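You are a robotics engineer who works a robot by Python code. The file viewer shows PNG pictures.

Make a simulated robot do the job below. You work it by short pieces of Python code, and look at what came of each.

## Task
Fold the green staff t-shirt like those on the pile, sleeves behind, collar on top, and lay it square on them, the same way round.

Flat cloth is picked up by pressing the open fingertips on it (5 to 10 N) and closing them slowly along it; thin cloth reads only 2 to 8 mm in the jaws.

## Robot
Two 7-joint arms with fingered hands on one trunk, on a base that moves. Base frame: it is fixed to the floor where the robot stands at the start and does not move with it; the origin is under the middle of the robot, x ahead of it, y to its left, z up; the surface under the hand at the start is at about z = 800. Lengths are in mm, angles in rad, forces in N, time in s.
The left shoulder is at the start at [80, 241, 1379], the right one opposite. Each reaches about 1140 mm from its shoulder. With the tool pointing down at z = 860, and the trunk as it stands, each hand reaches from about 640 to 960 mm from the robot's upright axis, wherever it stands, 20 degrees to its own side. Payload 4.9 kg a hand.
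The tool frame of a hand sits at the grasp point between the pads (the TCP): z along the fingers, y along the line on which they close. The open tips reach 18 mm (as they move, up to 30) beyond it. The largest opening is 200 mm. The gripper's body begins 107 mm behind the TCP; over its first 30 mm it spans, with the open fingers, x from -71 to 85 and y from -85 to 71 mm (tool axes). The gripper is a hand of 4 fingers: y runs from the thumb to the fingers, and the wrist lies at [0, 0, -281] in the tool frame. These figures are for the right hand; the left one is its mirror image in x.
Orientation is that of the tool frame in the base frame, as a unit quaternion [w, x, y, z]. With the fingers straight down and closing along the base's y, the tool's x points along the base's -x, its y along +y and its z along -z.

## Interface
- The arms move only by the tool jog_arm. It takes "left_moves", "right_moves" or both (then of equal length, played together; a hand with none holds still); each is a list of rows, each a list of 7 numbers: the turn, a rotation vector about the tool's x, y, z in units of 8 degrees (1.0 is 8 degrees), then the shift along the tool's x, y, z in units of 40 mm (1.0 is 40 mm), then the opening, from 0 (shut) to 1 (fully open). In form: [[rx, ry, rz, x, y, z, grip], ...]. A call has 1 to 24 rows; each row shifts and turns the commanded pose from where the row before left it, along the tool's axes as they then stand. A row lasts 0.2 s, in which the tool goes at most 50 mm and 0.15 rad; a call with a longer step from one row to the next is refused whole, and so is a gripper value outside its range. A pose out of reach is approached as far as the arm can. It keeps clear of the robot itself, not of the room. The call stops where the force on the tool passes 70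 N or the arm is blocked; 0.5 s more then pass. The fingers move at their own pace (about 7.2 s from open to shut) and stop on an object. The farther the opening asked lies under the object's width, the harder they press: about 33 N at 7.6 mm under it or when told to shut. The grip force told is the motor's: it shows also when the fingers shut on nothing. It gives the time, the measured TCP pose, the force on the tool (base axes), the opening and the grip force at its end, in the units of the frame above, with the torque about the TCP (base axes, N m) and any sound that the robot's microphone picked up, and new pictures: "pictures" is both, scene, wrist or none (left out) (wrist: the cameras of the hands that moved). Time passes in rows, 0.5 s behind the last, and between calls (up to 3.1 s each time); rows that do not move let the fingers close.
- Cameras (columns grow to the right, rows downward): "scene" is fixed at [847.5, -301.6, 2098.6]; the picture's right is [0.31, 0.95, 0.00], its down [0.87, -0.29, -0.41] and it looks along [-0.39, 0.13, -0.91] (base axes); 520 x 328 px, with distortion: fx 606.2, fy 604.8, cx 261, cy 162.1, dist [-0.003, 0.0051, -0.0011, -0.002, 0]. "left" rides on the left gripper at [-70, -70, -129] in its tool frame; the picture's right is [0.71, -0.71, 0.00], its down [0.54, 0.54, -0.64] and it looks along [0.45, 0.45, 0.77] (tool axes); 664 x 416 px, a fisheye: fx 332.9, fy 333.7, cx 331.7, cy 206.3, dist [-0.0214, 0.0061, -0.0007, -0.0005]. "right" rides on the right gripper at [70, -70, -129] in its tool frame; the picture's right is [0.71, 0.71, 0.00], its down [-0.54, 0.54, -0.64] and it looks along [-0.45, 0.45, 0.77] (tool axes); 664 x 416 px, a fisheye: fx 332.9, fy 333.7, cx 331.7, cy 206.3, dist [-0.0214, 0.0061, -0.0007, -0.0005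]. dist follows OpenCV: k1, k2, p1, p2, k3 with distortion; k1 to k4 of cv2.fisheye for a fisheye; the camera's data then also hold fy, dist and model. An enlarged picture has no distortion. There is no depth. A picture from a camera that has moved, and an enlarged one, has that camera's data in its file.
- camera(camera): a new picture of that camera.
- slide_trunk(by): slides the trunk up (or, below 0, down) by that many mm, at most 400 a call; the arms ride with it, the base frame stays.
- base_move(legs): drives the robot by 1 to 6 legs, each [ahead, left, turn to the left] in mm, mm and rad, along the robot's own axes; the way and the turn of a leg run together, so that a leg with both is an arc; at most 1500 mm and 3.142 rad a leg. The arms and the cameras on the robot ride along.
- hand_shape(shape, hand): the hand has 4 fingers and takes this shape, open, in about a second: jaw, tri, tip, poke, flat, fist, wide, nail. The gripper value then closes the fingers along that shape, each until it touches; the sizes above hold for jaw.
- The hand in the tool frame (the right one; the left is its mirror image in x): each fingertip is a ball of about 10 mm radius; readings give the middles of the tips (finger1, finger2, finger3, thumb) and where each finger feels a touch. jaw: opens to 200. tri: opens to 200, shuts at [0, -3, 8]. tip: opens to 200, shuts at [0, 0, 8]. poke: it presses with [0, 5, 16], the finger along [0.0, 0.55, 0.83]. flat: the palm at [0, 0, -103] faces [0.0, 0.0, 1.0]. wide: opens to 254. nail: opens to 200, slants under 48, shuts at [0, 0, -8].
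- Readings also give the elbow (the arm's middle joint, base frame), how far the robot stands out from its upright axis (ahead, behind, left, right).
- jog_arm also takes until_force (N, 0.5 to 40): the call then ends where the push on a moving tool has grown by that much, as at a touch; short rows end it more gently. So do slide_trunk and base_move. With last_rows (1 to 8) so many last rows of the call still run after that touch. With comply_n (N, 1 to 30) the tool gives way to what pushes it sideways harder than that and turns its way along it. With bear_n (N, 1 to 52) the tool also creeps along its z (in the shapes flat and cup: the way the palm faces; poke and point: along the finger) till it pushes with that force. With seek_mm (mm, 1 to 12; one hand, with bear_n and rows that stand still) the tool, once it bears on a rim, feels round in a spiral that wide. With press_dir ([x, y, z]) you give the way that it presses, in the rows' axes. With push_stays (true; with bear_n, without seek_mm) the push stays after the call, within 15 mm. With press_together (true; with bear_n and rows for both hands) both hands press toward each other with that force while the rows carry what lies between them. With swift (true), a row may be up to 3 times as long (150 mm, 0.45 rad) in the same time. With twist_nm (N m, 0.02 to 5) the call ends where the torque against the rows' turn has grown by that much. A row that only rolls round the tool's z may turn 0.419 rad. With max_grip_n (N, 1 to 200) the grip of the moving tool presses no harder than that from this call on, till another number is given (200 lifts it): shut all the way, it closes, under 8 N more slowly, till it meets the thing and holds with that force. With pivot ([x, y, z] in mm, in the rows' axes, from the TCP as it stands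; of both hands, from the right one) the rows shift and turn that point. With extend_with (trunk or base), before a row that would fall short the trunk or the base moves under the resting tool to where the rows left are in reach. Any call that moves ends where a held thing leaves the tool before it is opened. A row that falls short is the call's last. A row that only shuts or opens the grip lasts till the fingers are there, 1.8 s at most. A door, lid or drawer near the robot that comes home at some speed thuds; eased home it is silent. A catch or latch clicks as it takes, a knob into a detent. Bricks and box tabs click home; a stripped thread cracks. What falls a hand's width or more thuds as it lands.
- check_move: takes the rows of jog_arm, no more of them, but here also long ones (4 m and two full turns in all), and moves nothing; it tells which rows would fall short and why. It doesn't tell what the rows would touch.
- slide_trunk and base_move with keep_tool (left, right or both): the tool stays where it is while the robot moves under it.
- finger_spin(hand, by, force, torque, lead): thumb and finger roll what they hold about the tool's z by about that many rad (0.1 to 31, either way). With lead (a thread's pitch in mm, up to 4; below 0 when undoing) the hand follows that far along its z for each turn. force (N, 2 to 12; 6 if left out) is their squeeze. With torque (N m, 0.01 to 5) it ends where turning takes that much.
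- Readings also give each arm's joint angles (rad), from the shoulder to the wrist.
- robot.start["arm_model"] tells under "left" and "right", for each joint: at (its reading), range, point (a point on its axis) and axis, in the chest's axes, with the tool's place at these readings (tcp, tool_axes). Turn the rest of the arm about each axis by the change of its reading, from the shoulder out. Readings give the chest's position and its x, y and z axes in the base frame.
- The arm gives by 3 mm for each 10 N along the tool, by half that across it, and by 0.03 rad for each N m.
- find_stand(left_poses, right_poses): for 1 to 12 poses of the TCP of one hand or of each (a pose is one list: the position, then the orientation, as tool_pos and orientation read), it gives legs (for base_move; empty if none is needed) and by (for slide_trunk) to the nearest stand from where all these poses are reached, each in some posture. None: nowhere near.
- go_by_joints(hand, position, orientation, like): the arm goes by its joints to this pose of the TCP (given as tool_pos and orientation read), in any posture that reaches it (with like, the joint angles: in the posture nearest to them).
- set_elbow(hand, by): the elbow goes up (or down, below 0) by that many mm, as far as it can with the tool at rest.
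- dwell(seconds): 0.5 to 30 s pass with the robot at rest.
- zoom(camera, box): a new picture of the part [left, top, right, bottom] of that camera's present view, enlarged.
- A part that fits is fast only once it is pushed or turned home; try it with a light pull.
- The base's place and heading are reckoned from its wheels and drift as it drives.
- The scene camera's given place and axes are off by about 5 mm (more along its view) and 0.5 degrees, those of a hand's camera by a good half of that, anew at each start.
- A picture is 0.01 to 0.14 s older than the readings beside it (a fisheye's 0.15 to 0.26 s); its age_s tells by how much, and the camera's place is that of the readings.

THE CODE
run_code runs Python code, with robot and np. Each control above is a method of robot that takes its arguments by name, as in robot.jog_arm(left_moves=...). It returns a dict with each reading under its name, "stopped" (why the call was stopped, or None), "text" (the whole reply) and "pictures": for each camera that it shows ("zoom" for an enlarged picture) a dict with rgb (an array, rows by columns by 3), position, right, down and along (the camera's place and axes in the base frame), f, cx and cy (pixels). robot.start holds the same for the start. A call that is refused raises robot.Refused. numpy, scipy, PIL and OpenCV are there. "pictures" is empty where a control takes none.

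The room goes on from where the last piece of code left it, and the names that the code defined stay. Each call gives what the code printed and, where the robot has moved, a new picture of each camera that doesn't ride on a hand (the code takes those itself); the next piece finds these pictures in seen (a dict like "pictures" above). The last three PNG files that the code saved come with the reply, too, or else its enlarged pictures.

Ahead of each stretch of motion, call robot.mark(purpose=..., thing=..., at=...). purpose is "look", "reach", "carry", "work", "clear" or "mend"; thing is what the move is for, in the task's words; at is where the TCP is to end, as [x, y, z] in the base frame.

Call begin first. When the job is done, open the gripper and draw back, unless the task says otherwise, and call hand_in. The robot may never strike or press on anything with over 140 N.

Request:
begin()

```text
The code runs in /workdir/runs/start0.
clock: 0.0
left_tool_pos: [742.0, 165.8, 1130.0]
left_orientation: [-0.001, 0.0, 1.0, 0.001]
left_contact_force: [0.0, 0.0, 0.0]
left_moment: [0.0, 0.0, 0.0]
left_opening: 199.8
left_grip_force: 0.1
left_shape: jaw
left_fingertips: [[-110.1, -0.1, 7.6], [-0.2, 110.6, 7.8], [109.7, 0.6, 8.7], [-0.1, -110.3, 7.7]]
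left_joint angles: [0.639, 1.518, -1.438, 1.592, 1.518, -1.703, 2.517]
left_elbow: [463.0, 475.0, 1361.0]
right_tool_pos: [489.5, -326.4, 1164.8]
right_orientation: [0.0, 0.0, 1.0, 0.001]
right_contact_force: [0.0, 0.0, 0.0]
right_moment: [0.0, 0.0, 0.0]
right_opening: 199.8
right_grip_force: 0.1
right_shape: jaw
right_fingertips: [[109.1, -1.1, 8.0], [0.1, 109.6, 7.9], [-108.8, -0.2, 8.3], [-0.4, -110.4, 8.2]]
right_joint angles: [1.286, 1.564, -1.379, 2.327, 1.696, -1.712, -0.52]
right_elbow: [245.0, -659.0, 1384.0]
trunk travel left (down, up): [-396.0, 444.0]
robot x, y, heading: [2.5, 0.2, -0.005]
stands out: [860.0, 300.0, 560.0, 740.0]
chest position: [6.2, -1.2, 1378.5]
chest axes: [[1.0, 0.0001, -0.0045], [-0.0001, 1.0, 0.0009], [0.0045, -0.0009, 1.0]]
at 0 s; pictures: scene
```

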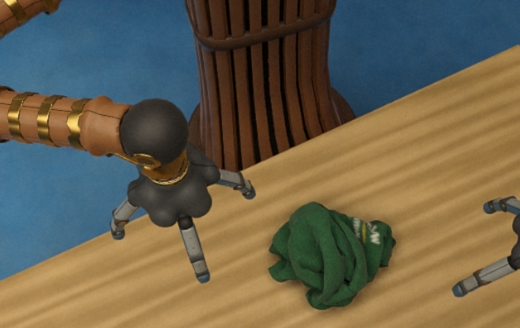

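```python
from PIL import Image
import cv2, json
print(robot.start.keys())
for c in ['scene','left','right']:
    r=robot.camera(camera=c)
    p=r['pictures'][c]
    print({k:v for k,v in p.items() if k!='rgb'})
    Image.fromarray(p['rgb']).resize((p['rgb'].shape[1]*2,p['rgb'].shape[0]*2),Image.LANCZOS).save(f'{c}0.png')
print(robot.start['arm_model'])
```

```text
dict_keys(['stopped', 'text', 'clock', 'left_tool_pos', 'left_orientation', 'left_contact_force', 'left_moment', 'left_opening', 'left_grip_force', 'left_shape', 'left_fingertips', 'left_joint angles', 'left_elbow', 'right_tool_pos', 'right_orientation', 'right_contact_force', 'right_moment', 'right_opening', 'right_grip_force', 'right_shape', 'right_fingertips', 'right_joint angles', 'right_elbow', 'trunk travel left (down, up)', 'robot x, y, heading', 'stands out', 'chest position', 'chest axes', 'pictures', 'arm_model'])
{'position': array([ 847.5, -301.6, 2098.6]), 'right': array([0.3137, 0.9495, 0.    ]), 'down': array([ 0.8669, -0.2864, -0.4079]), 'along': array([-0.3873,  0.128 , -0.913 ]), 'f': 606.2, 'cx': 261.0, 'cy': 162.1, 'fy': 604.8, 'dist': array([-0.003 ,  0.0051, -0.0011, -0.002 ,  0.    ]), 'model': 'radial', 'age_s': 0.111}
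{'position': array([ 811.4,   96.3, 1259. ]), 'right': array([-7.070e-01, -7.073e-01,  6.000e-04]), 'down': array([-0.5405,  0.5408,  0.6445]), 'along': array([-0.4562,  0.4554, -0.7646]), 'f': 332.9, 'cx': 331.7, 'cy': 206.3, 'fy': 333.7, 'dist': array([-0.0214,  0.0061, -0.0007, -0.0005]), 'model': 'fisheye', 'age_s': 0.202}
{'position': array([ 419.4, -396.5, 1293.2]), 'right': array([-0.7068,  0.7074,  0.0016]), 'down': array([0.5428, 0.5408, 0.6426]), 'along': array([ 0.4538,  0.455 , -0.7662]), 'f': 332.9, 'cx': 331.7, 'cy': 206.3, 'fy': 333.7, 'dist': array([-0.0214,  0.0061, -0.0007, -0.0005]), 'model': 'fisheye', 'age_s': 0.187}
{'left': {'at': [0.63931, 1.51861, -1.43763, 1.59244, 1.51809, -1.70327, 2.51711], 'range': [[-1.8675, 1.8675], [-1.15192, 2.16421], [-2.56563, 2.56563], [0.03491, 2.56563], [-2.86234, 2.86234], [-2.00713, 2.00713], [-3.00197, 3.00197]], 'point': [[73.3, 242.3, 110.6], [73.8, 242.2, 0.3], [181.4, 322.1, -6.3], [457.0, 475.8, -16.0], [567.2, 393.6, 0.2], [729.6, 167.9, 38.6], [730.2, 167.9, -31.4]], 'axis': [[-0.0045, 0.0009, 1.0], [0.5966, -0.8025, 0.0034], [-0.8017, -0.5958, 0.049], [0.0422, -0.1382, -0.9895], [-0.5787, 0.8039, -0.137], [-0.8111, -0.5849, -0.0061], [-0.0078, 0.0005, 1.0]], 'slides': [False, False, False, False, False, False, False], 'tcp': [731.8, 167.8, -242.1], 'tool_axes': [[-1.0, -0.0003, -0.0078], [-0.0003, 1.0, -0.0005], [0.0078, -0.0005, -1.0]]}, 'right': {'at': [1.28596, 1.56451, -1.37846, 2.3274, 1.69576, -1.71269, -0.52063], 'range': [[-1.8675, 1.8675], [-1.15192, 2.16421], [-2.56563, 2.56563], [0.03491, 2.56563], [-2.86234, 2.86234], [-2.00713, 2.00713], [-3.00197, 3.00197]], 'point': [[73.3, -239.6, 111.0], [73.8, -239.7, 0.7], [111.5, -368.5, 0.1], [238.5, -657.5, 6.9], [338.6, -565.2, 31.4], [476.6, -324.2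, 72.1], [477.2, -324.2, 2.1]], 'axis': [[0.0045, -0.0009, -1.0], [-0.9597, -0.281, -0.0041], [0.281, -0.9597, -0.0042], [-0.1861, -0.0588, 0.9808], [0.4917, 0.8586, 0.1448], [0.8672, -0.4979, 0.0077], [0.0084, -0.0008, -1.0]], 'slides': [False, False, False, False, False, False, False], 'tcp': [479.0, -324.4, -208.6], 'tool_axes': [[-1.0, 0.0006, -0.0084], [0.0006, 1.0, -0.0008], [0.0084, -0.0008, -1.0]]}}
at 0 s; pictures: scene0.png, left0.png, right0.png
```

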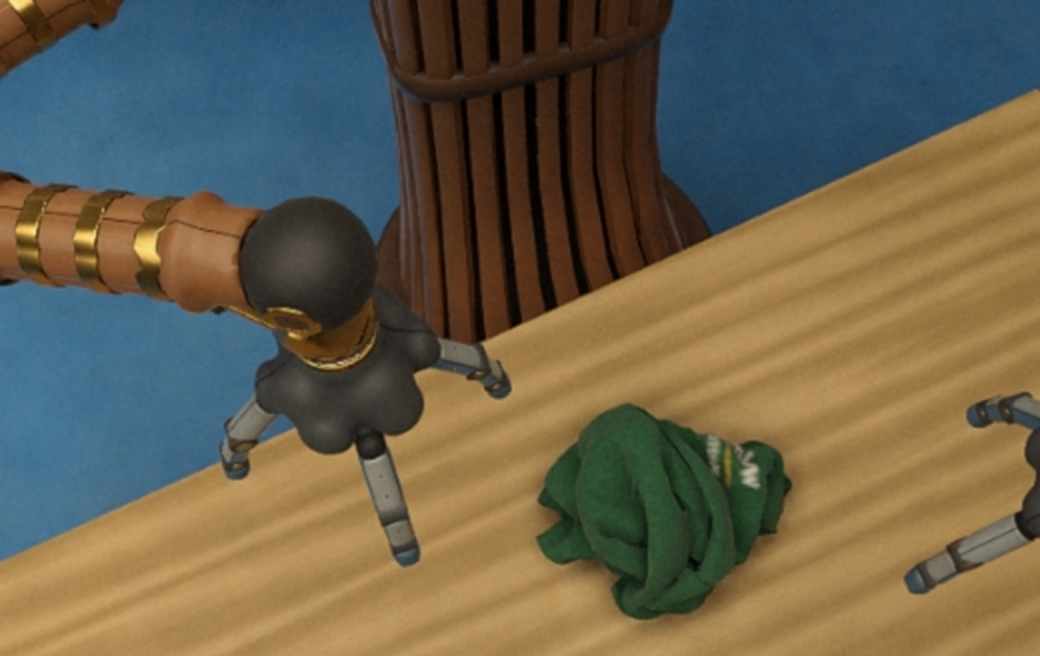

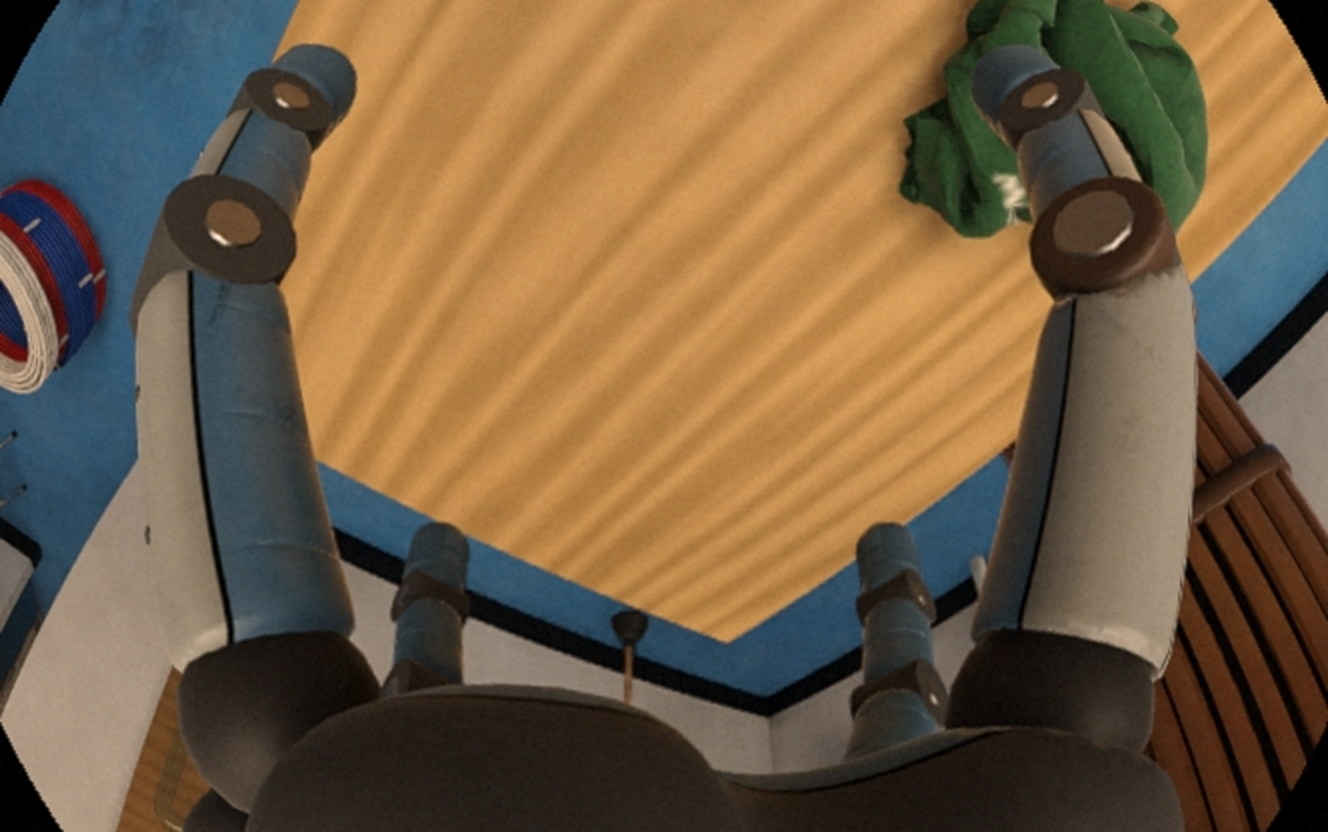

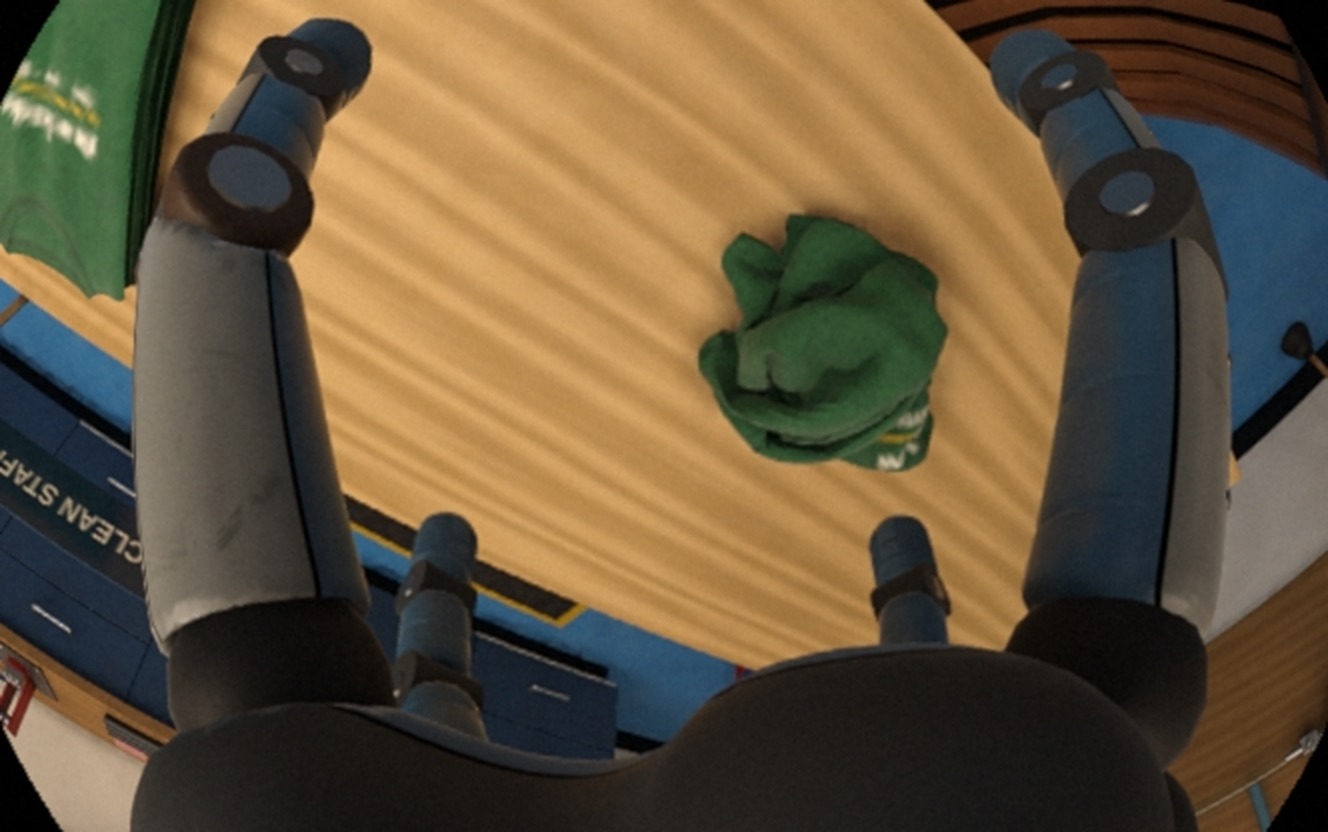

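```python
import numpy as np, cv2
from PIL import Image, ImageDraw
from scipy.spatial.transform import Rotation as Rot
def proj(p,P):
    P=np.asarray(P,float); d=P-np.asarray(p['position'])
    x=d@np.asarray(p['right']); y=d@np.asarray(p['down']); z=d@np.asarray(p['along'])
    fy=p.get('fy',p['f']); k=p.get('dist',None)
    if p.get('model')=='fisheye':
        r=np.hypot(x,y)+1e-9; th=np.arctan2(r,z)
        td=th*(1+k[0]*th**2+k[1]*th**4+k[2]*th**6+k[3]*th**8)
        u=p['f']*td*x/r+p['cx']; v=fy*td*y/r+p['cy']
        bad=th>1.35
    else:
        a=x/z;b=y/z
        if k is not None and len(k)==5:
            r2=a*a+b*b; s=1+k[0]*r2+k[1]*r2*r2+k[4]*r2**3
            a,b=a*s+2*k[2]*a*b+k[3]*(r2+2*a*a), b*s+k[2]*(r2+2*b*b)+2*k[3]*a*b
        u=p['f']*a+p['cx']; v=fy*b+p['cy']; bad=z<=0
    u=np.where(bad,-1e4,u); v=np.where(bad,-1e4,v)
    return np.stack([u,v],-1)
def ray(p,u,v):
    fy=p.get('fy',p['f']); k=p.get('dist',None)
    a=(u-p['cx'])/p['f']; b=(v-p['cy'])/fy
    if p.get('model')=='fisheye':
        td=np.hypot(a,b)+1e-12; th=td
        for _ in range(20): th=td/(1+k[0]*th**2+k[1]*th**4+k[2]*th**6+k[3]*th**8)
        d=np.array([np.sin(th)*a/td,np.sin(th)*b/td,np.cos(th)])
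    else:
        if k is not None and len(k)==5:
            a,b=cv2.undistortPoints(np.array([[[a,b]]],float),np.eye(3),np.array(k,float))[0,0]
        d=np.array([a,b,1.]); d/=np.linalg.norm(d)
    return d[0]*np.asarray(p['right'])+d[1]*np.asarray(p['down'])+d[2]*np.asarray(p['along'])
def back(p,u,v,z=800):
    d=ray(p,u,v); o=np.asarray(p['position']); return o+d*(z-o[2])/d[2]
def tri(obs):
    A=np.zeros((3,3));b=np.zeros(3)
    for p,u,v in obs:
        d=ray(p,u,v);M=np.eye(3)-np.outer(d,d);A+=M;b+=M@np.asarray(p['position'])
    X=np.linalg.solve(A,b)
    res=[np.linalg.norm(np.cross(X-np.asarray(p['position']),ray(p,u,v))) for p,u,v in obs]
    return X,res
def ortho(p,xr=(200,1300),yr=(-1000,800),z=800,s=0.7,grid=100,name=None):
    # picture up = +x, picture left = +y
    W=int((yr[1]-yr[0])*s);H=int((xr[1]-xr[0])*s)
    Y=yr[1]-(np.arange(W)+.5)/s; X=xr[1]-(np.arange(H)+.5)/s
    XX,YY=np.meshgrid(X,Y,indexing='ij')
    uv=proj(p,np.stack([XX,YY,np.full_like(XX,z)],-1)).astype(np.float32)
    im=cv2.remap(p['rgb'],uv[...,0],uv[...,1],cv2.INTER_CUBIC)
    if grid:
        im=annot(im,xr,yr,s,grid)
    if name: Image.fromarray(im).save(name)
    return im
def annot(im,xr,yr,s,grid):
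    I=Image.fromarray(im).convert('RGBA');O=Image.new('RGBA',I.size,(0,0,0,0));D=ImageDraw.Draw(O)
    for x in range(int(np.ceil(xr[0]/grid)*grid),int(xr[1])+1,grid):
        v=(xr[1]-x)*s;D.line([(0,v),(I.size[0],v)],fill=(255,255,255,60));D.text((2,v+1),str(x),fill=(255,255,0,255))
    for y in range(int(np.ceil(yr[0]/grid)*grid),int(yr[1])+1,grid):
        u=(yr[1]-y)*s;D.line([(u,0),(u,I.size[1])],fill=(255,255,255,60));D.text((u+2,2),str(y),fill=(255,255,0,255))
    return np.array(Image.alpha_composite(I,O).convert('RGB'))
def cam(c): return robot.camera(camera=c)['pictures'][c]
def save(p,name,k=2):
    a=p['rgb'] if isinstance(p,dict) else p
    Image.fromarray(a).resize((int(a.shape[1]*k),int(a.shape[0]*k)),Image.LANCZOS).save(name)
P0={c:cam(c) for c in ['scene','left','right']}
for c in P0: ortho(P0[c],xr=(100,1400),yr=(-1100,1200),s=0.55,name=f'o_{c}.png')
```

```text
at 0 s; pictures: o_scene.png, o_left.png, o_right.png
```

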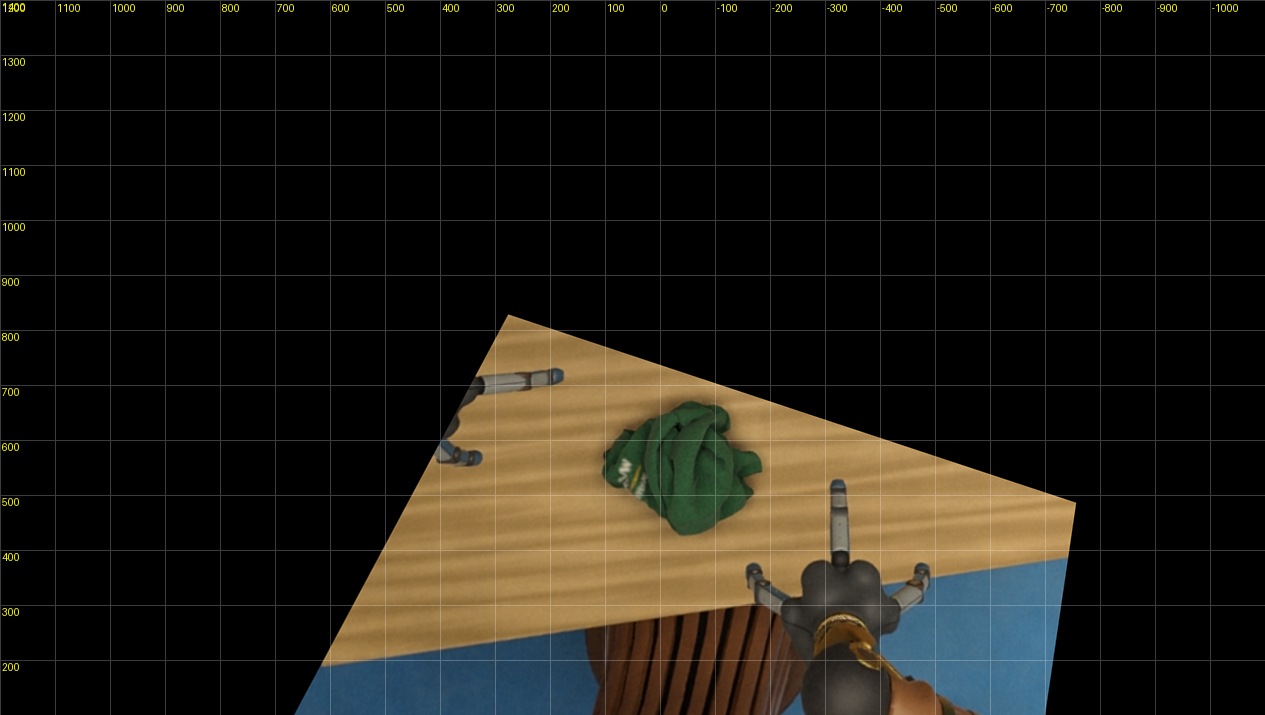

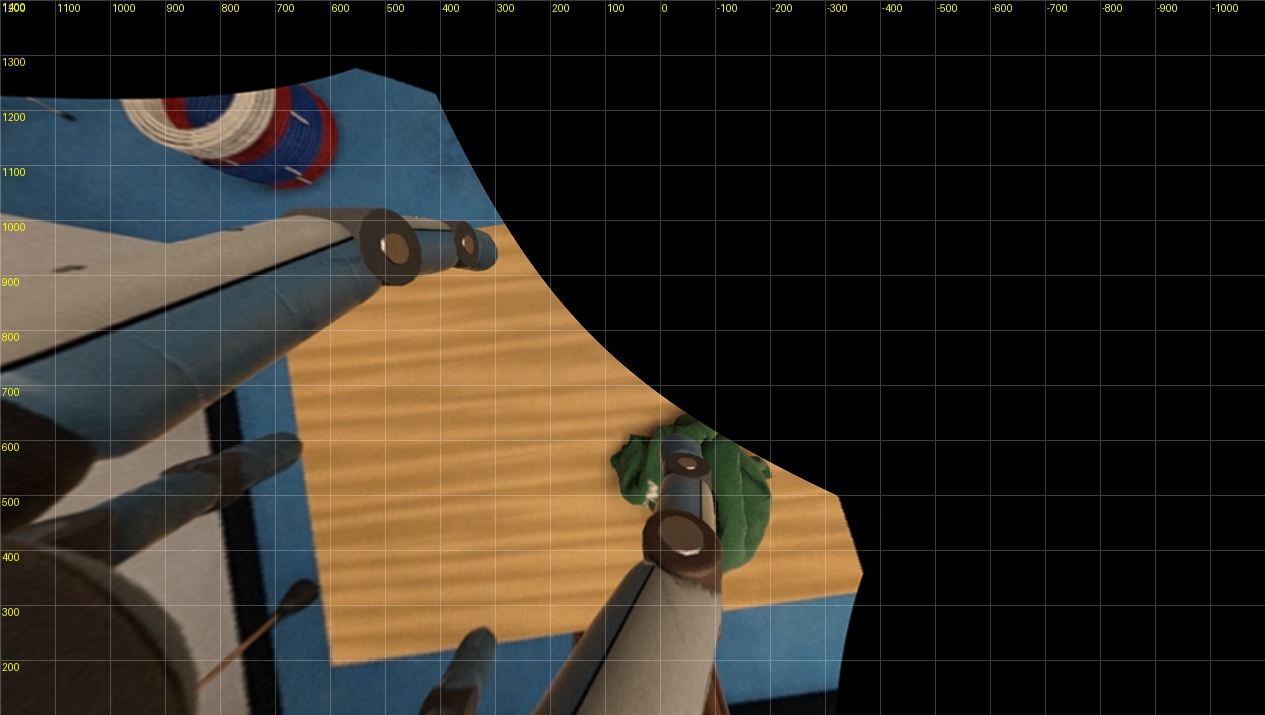

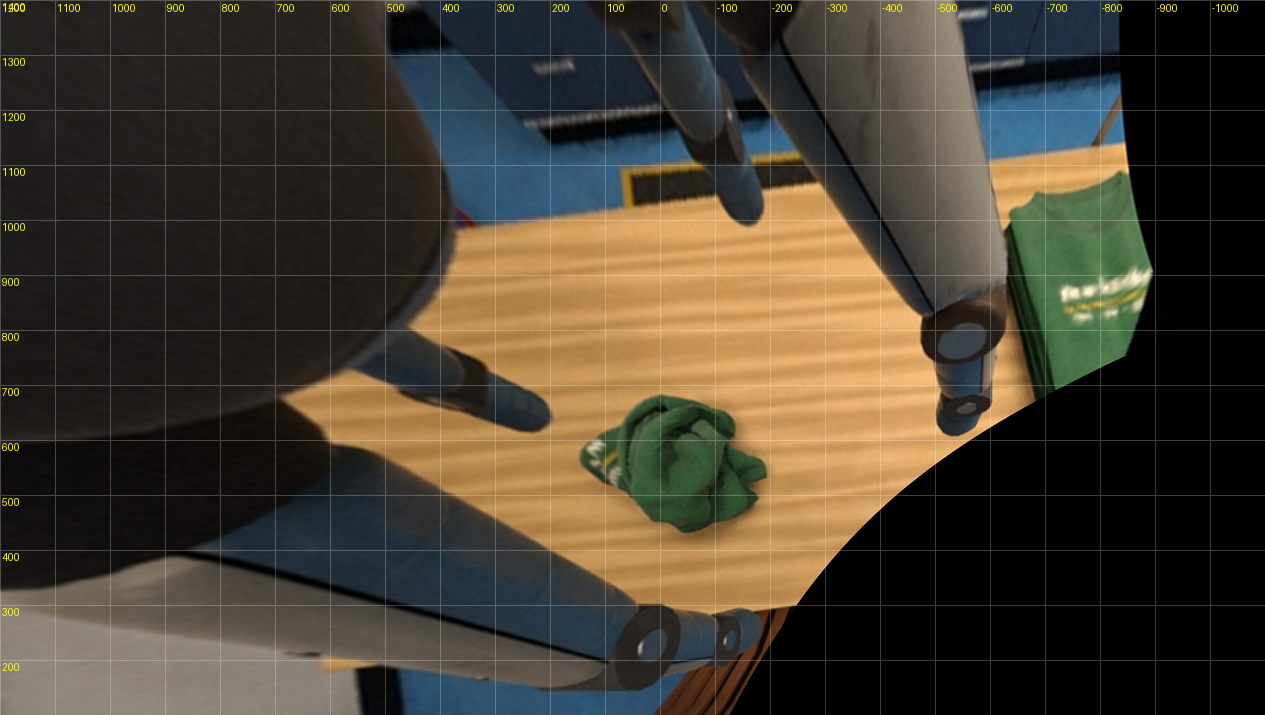

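```python
def zoom(c,box,name=None):
    p=robot.zoom(camera=c,box=list(box))['pictures']['zoom']
    if name: Image.fromarray(p['rgb']).save(name)
    return p
z1=zoom('scene',[255,190,410,320],'z1.png');print(z1['rgb'].shape,{k:v for k,v in z1.items() if k!='rgb'})
z2=zoom('right',[335,95,490,250],'z2.png');print(z2['rgb'].shape)
z3=zoom('right',[0,0,160,170],'z3.png');print(z3['rgb'].shape)
```

```text
(327, 520, 3) {'position': array([ 847.5, -301.6, 2098.6]), 'right': array([0.3137, 0.9495, 0.    ]), 'down': array([ 0.8669, -0.2864, -0.4079]), 'along': array([-0.3873,  0.128 , -0.913 ]), 'f': 1518.9, 'cx': 80.1, 'cy': -70.2, 'age_s': 0.111}
(664, 664, 3)
(664, 664, 3)
at 0 s; pictures: z1.png, z2.png, z3.png
```

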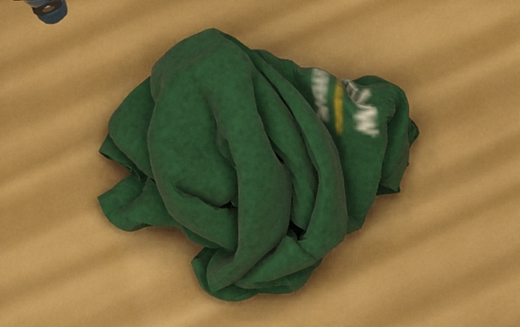

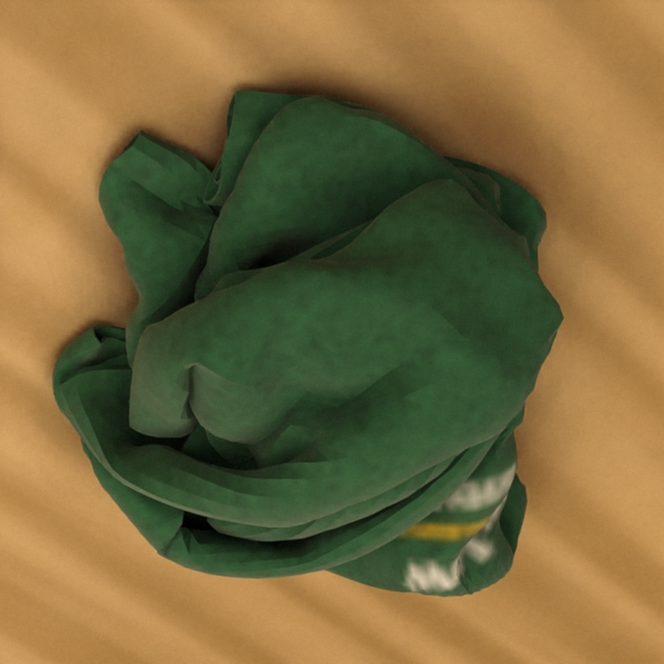

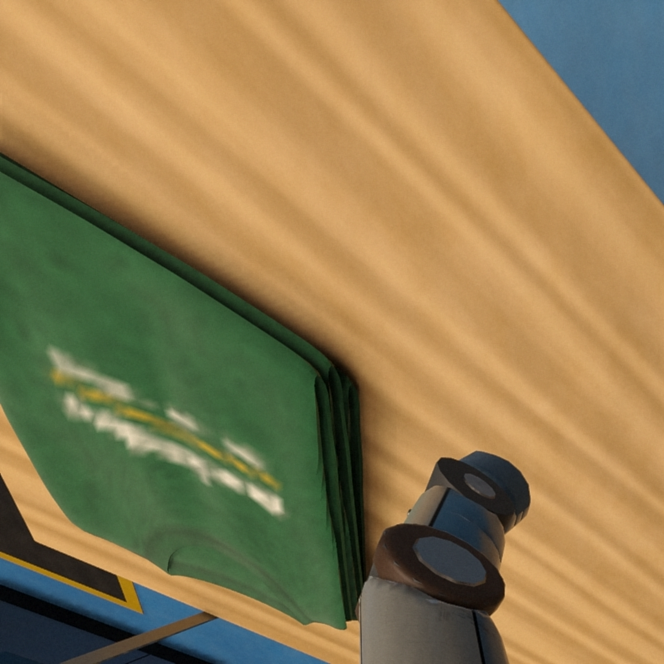

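```python
print({k:v for k,v in z3.items() if k!='rgb'})
z4=zoom('right',[0,0,110,150],'z4.png')
ortho(z3,xr=(450,1150),yr=(-1150,-450),z=835,s=1.2,grid=50,name='o1.png')
z5=zoom('left',[430,0,630,140],'z5.png')
```

```text
{'position': array([ 419.4, -396.5, 1293.2]), 'right': array([-0.7068,  0.7074,  0.0016]), 'down': array([0.5428, 0.5408, 0.6426]), 'along': array([ 0.4538,  0.455 , -0.7662]), 'f': 328.1, 'cx': 703.5, 'cy': 703.5, 'age_s': 0.187}
at 0 s; pictures: z4.png, o1.png, z5.png
```

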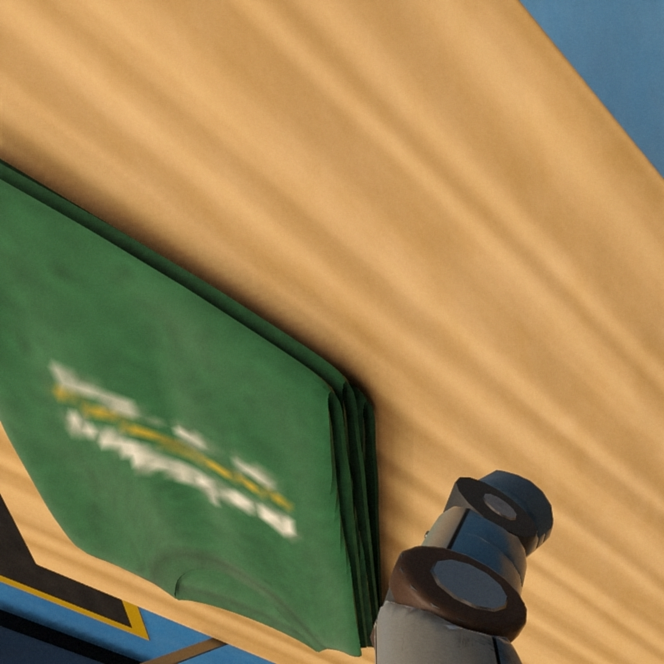

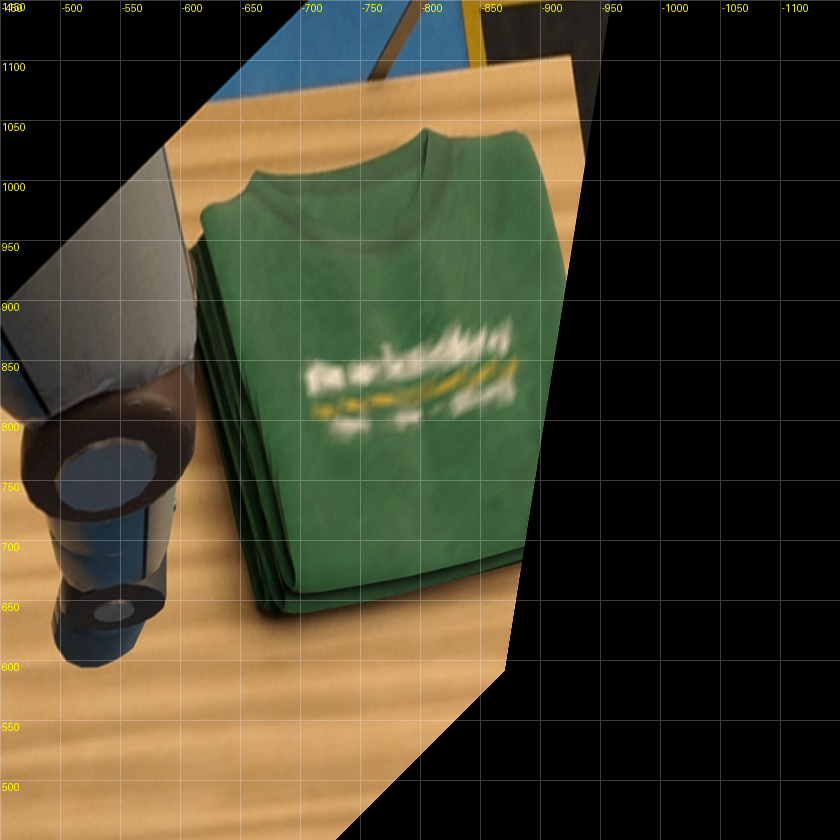

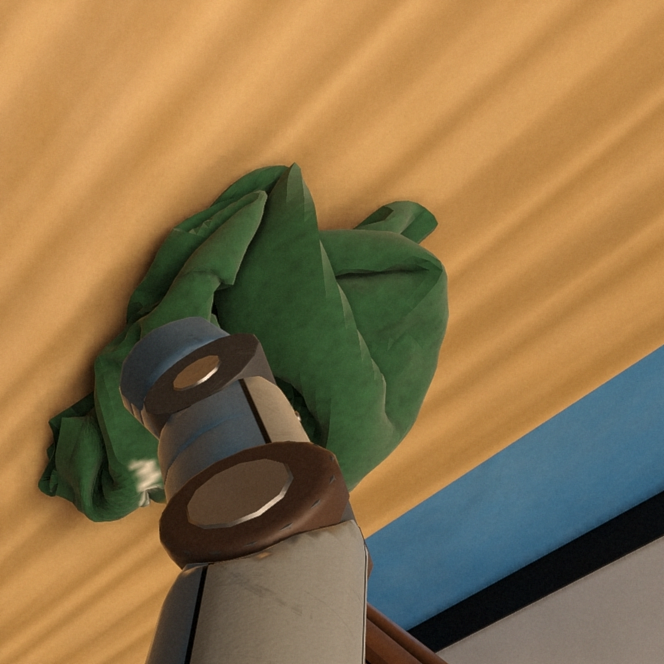

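```python
a=zoom('scene',[335,200,415,280]);save(a,'z1.png',2)
b=zoom('left',[440,40,540,130],'z2.png')
c=zoom('scene',[260,220,340,320]);save(c,'z3.png',2)
```

```text
at 0 s; pictures: z1.png, z2.png, z3.png
```

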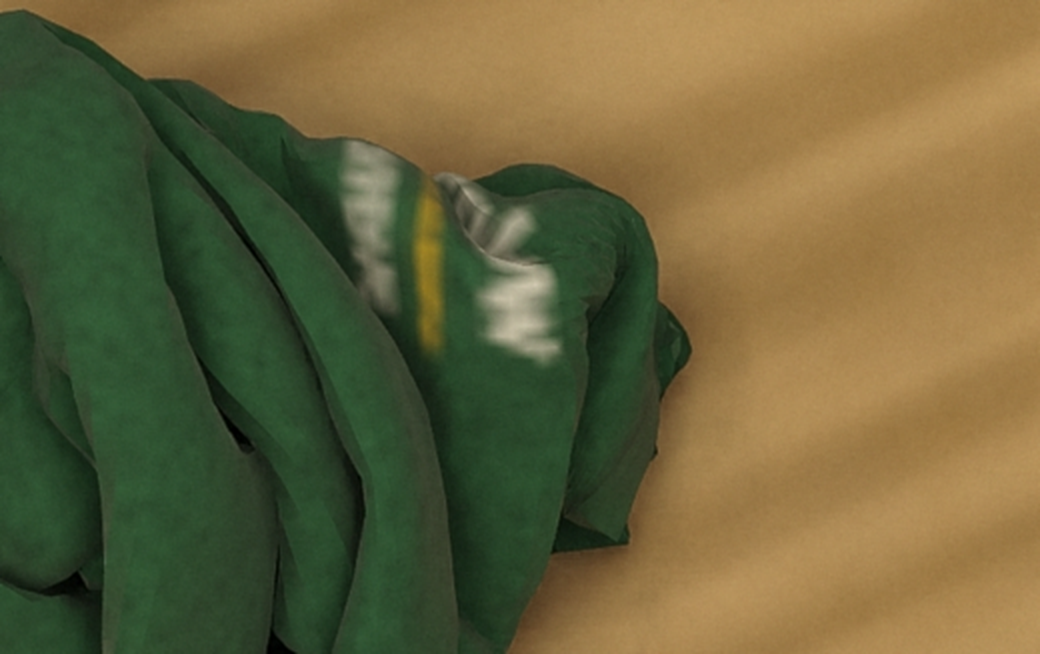

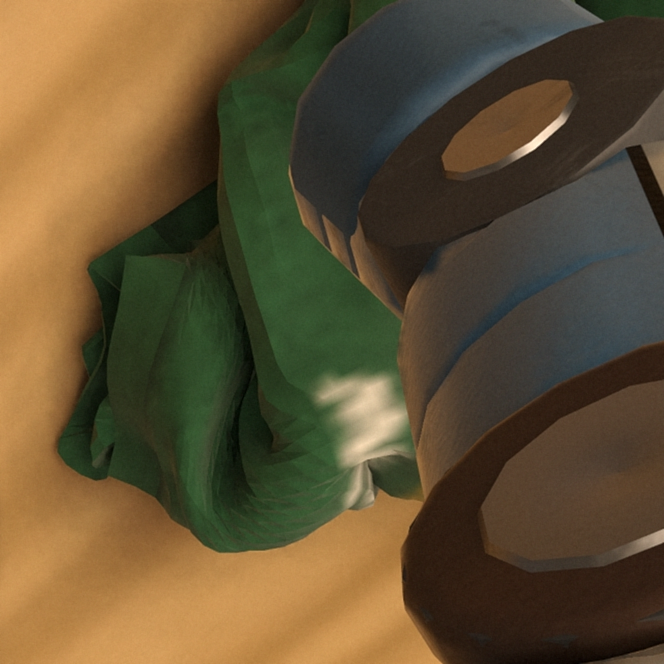

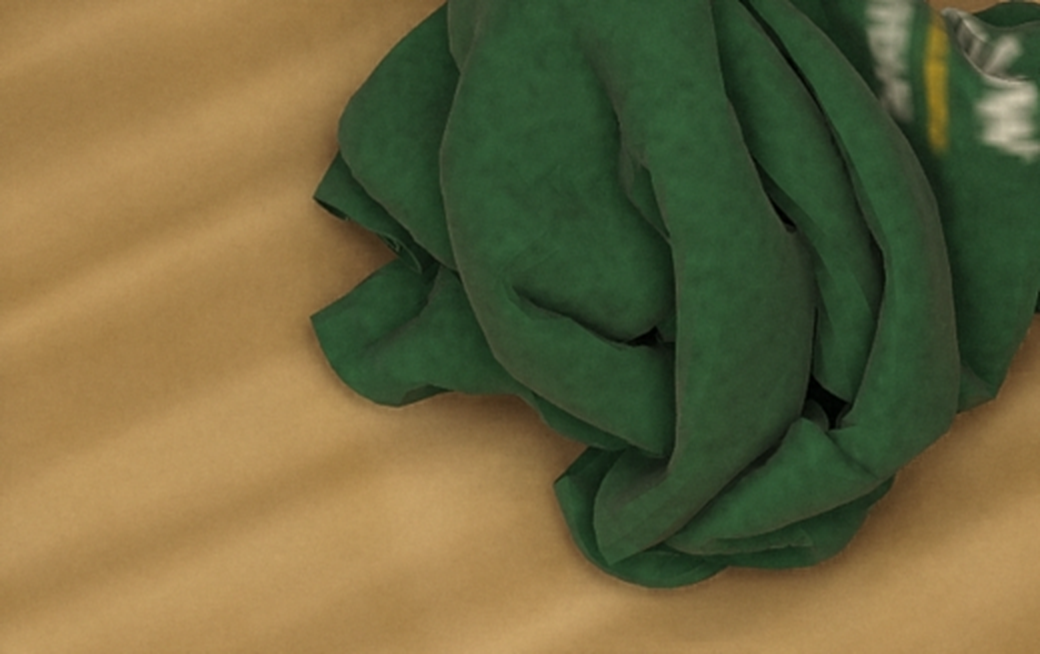

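```python
from scipy.optimize import least_squares
AM=robot.start['arm_model']
def fk(h,q):
    m=AM[h];R=np.eye(3);t=np.zeros(3);pts=[]
    for i in range(7):
        a=np.array(m['axis'][i]);a=a/np.linalg.norm(a);p=np.array(m['point'][i])
        pts.append(R@p+t)
        Ri=Rot.from_rotvec(a*(q[i]-m['at'][i])).as_matrix();ti=p-Ri@p
        t=R@ti+t;R=R@Ri
    T=np.array(m['tool_axes']).T
    return R@np.array(m['tcp'])+t,R@T,pts
def q2R(q): return Rot.from_quat([q[1],q[2],q[3],q[0]]).as_matrix()
def R2q(R):
    q=Rot.from_matrix(R).as_quat();return [float(q[3]),float(q[0]),float(q[1]),float(q[2])]
def ik(h,pc,Rc,q0=None,n=4):
    m=AM[h];lo=np.array(m['range'])[:,0]+.04;hi=np.array(m['range'])[:,1]-.04
    best=None;rng=np.random.default_rng(0)
    for k in range(n):
        s=np.clip(np.array(m['at'] if q0 is None else q0),lo+.01,hi-.01) if k==0 else rng.uniform(lo,hi)
        def f(q):
            p,R,_=fk(h,q);return np.r_[(p-pc)/100,Rot.from_matrix(R.T@Rc).as_rotvec()*3,(q-s)*0.003]
        r=least_squares(f,s,bounds=(lo,hi),max_nfev=60)
        e=np.linalg.norm(r.fun[:6])
        if best is None or e<best[0]:best=(e,r.x)
        if e<0.02:break
    return best
RD=np.diag([-1.,1,-1])
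def Rz(a): return Rot.from_euler('z',a,degrees=True).as_matrix()
def Ry(a): return Rot.from_euler('y',a,degrees=True).as_matrix()
def Rx(a): return Rot.from_euler('x',a,degrees=True).as_matrix()
S=robot.start
print(fk('left',S['left_joint angles'])[0]+np.array(S['chest position']))
def rows_to(p0,R0,p1,R1,g):
    return list(Rot.from_matrix(R0.T@R1).as_rotvec()/np.radians(8))+list(R0.T@(np.array(p1)-p0)/40)+[g]
pl=np.array(S['left_tool_pos']);Rl=q2R(S['left_orientation'])
for tgt in [(560,90,815),(450,90,815),(350,200,815),(1000,300,815),(560,90,1500),(600,90,1750)]:
    r=robot.check_move(left_moves=[rows_to(pl,Rl,tgt,RD,1)])
    print(tgt,r['text'])
```

```text
[ 737.98820115  166.43532623 1135.92740581]
(560, 90, 815) every row is in reach
left fingertips at the last pose, as now bent (base frame): [[669.0, 91.0, 808.0], [559.0, 201.0, 807.0], [449.0, 90.0, 807.0], [559.0, -19.0, 808.0]]
(450, 90, 815) every row is in reach
left fingertips at the last pose, as now bent (base frame): [[559.0, 91.0, 807.0], [449.0, 200.0, 807.0], [339.0, 90.0, 807.0], [449.0, -20.0, 807.0]]
(350, 200, 815) every row is in reach
left fingertips at the last pose, as now bent (base frame): [[459.0, 200.0, 807.0], [349.0, 310.0, 807.0], [239.0, 200.0, 807.0], [349.0, 90.0, 807.0]]
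(1000, 300, 815) left hand would fall short: row 1 (row 1: the arm is stretched; short by 126.0 mm and 0.0 rad; no clear posture reaches the last pose from here; it does with the base 200.0 mm ahead and 0.0 to the left; with extend_with the robot looks for a place from which the rows are in reach)
left fingertips at the last pose, as now bent (base frame): [[1109.0, 301.0, 808.0], [999.0, 411.0, 808.0], [889.0, 301.0, 808.0], [999.0, 191.0, 808.0]]
(560, 90, 1500) every row is in reach
left fingertips at the last pose, as now bent (base frame): [[668.0, 92.0, 1493.0], [558.0, 201.0, 1492.0], [448.0, 91.0, 1492.0], [558.0, -19.0, 1493.0]]
(600, 90, 1750) left hand would fall short: row 1 (row 1: joint 2, 6 at its end (1 is at the shoulder); short by 199.0 mm and 0.017 rad; the last pose is in reach with the trunk moved by 200.0 mm; with extend_with the robot looks for a place from which the rows are in reach)
left fingertips at the last pose, as now bent (base frame): [[708.0, 92.0, 1743.0], [598.0, 202.0, 1742.0], [488.0, 92.0, 1742.0], [598.0, -18.0, 1743.0]]
at 0 s; pictures: scene
```

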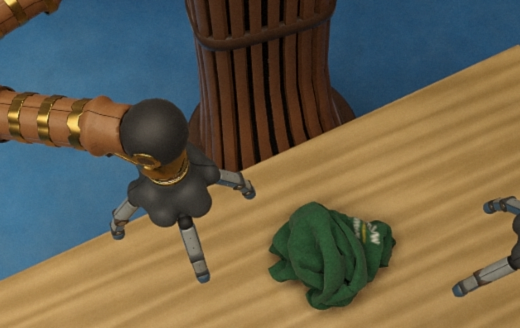

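```python
print(tri([(a,620/2,540/2),(b,125,255)]))
print(tri([(a,690/2,350/2),(b,58,450)]))
print(tri([(a,628/2,545/2),(b,88,267)]))
print('M',tri([(a,555/2,358/2),(b,322,377)]))
print('notch',tri([(a,550/2,262/2),(b,372,462)]))
print('ridge',tri([(a,635/2,215/2),(b,205,535)]))
R1=Rz(40)@Ry(-20)@RD
r=robot.check_move(left_moves=[rows_to(pl,Rl,(560,90,900),R1,1)]);print(r['text'])
print([np.round(np.array((560,90,900))+R1@np.array(t)) for t in S['left_fingertips']])
```

```text
(array([628.46125356,  49.70925613, 852.94728932]), [np.float64(0.5374302542476274), np.float64(0.5386899235697744)])
(array([585.53896562,  90.72239631, 837.48135043]), [np.float64(0.8648331120566001), np.float64(0.8654123956233142)])
(array([626.73826813,  56.25018778, 837.14183102]), [np.float64(1.5277973428212113), np.float64(1.5282805676208902)])
M (array([591.36416481,  36.48788638, 905.36954649]), [np.float64(1.2816736214571154), np.float64(1.2821753151595703)])
notch (array([571.99746692,  39.91502903, 920.63381749]), [np.float64(2.0405639689543165), np.float64(2.0408944707384467)])
ridge (array([558.66193335,  75.9678643 , 883.65900998]), [np.float64(2.380589805271682), np.float64(2.380857299337305)])
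left hand would fall short: row 1 (row 1: joint 6, 7 at its end (1 is at the shoulder); short by 129.0 mm and 0.332 rad; another posture of the arm reaches the last pose; with extend_with the robot looks for a place from which the rows are in reach)
left fingertips at the last pose, as now bent (base frame): [[640.0, 159.0, 931.0], [491.0, 177.0, 893.0], [482.0, 26.0, 855.0], [632.0, 8.0, 893.0]]
[array([641., 158., 931.]), array([491., 177., 893.]), array([483.,  26., 854.]), array([633.,   7., 893.])]
at 0 s; pictures: scene
```

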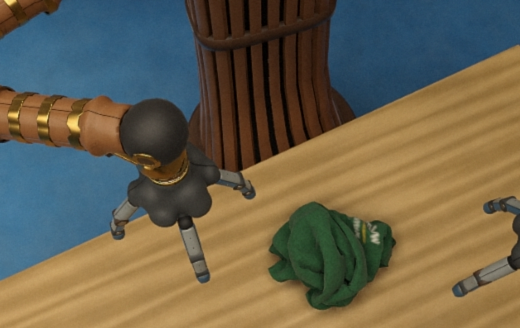

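```python
def tips(S,h): 
    R=q2R(S[h+'_orientation']);return np.array([np.array(S[h+'_tool_pos'])+R@np.array(t) for t in S[h+'_fingertips']])
def overlay(p,pts,name,k=1,rad=10):
    im=Image.fromarray(p['rgb']).resize((int(p['rgb'].shape[1]*k),int(p['rgb'].shape[0]*k)),Image.LANCZOS);D=ImageDraw.Draw(im)
    for i,P in enumerate(pts):
        u,v=(proj(p,P)+.5)*k-.5;r=rad*p['f']/max(1,np.linalg.norm(np.array(P)-p['position']))*k
        D.ellipse([u-r,v-r,u+r,v+r],outline=(255,0,0));D.text((u+r,v+r),str(i),fill=(255,255,0))
    im.save(name)
T=np.vstack([tips(S,'left'),tips(S,'right')])
s1=zoom('scene',[100,160,280,300]);overlay(s1,T,'z1.png',2)
s2=zoom('scene',[420,180,520,310]);overlay(s2,T,'z2.png',2)
overlay(P0['left'],T[:4],'z3.png',2)
print('M L-R',tri([(z2,405,578),(b,322,377)]))
print('M S-R',tri([(z2,405,578),(a,555/2,358/2)]))
```

```text
M L-R (array([572.42740561,  31.40488251, 875.12458129]), [np.float64(1.4965372960608614), np.float64(1.4967354293883706)])
M S-R (array([579.04045982,  51.83666221, 856.05021314]), [np.float64(0.7664397226746806), np.float64(0.7659419990111903)])
at 0 s; pictures: z1.png, z2.png, z3.png
```

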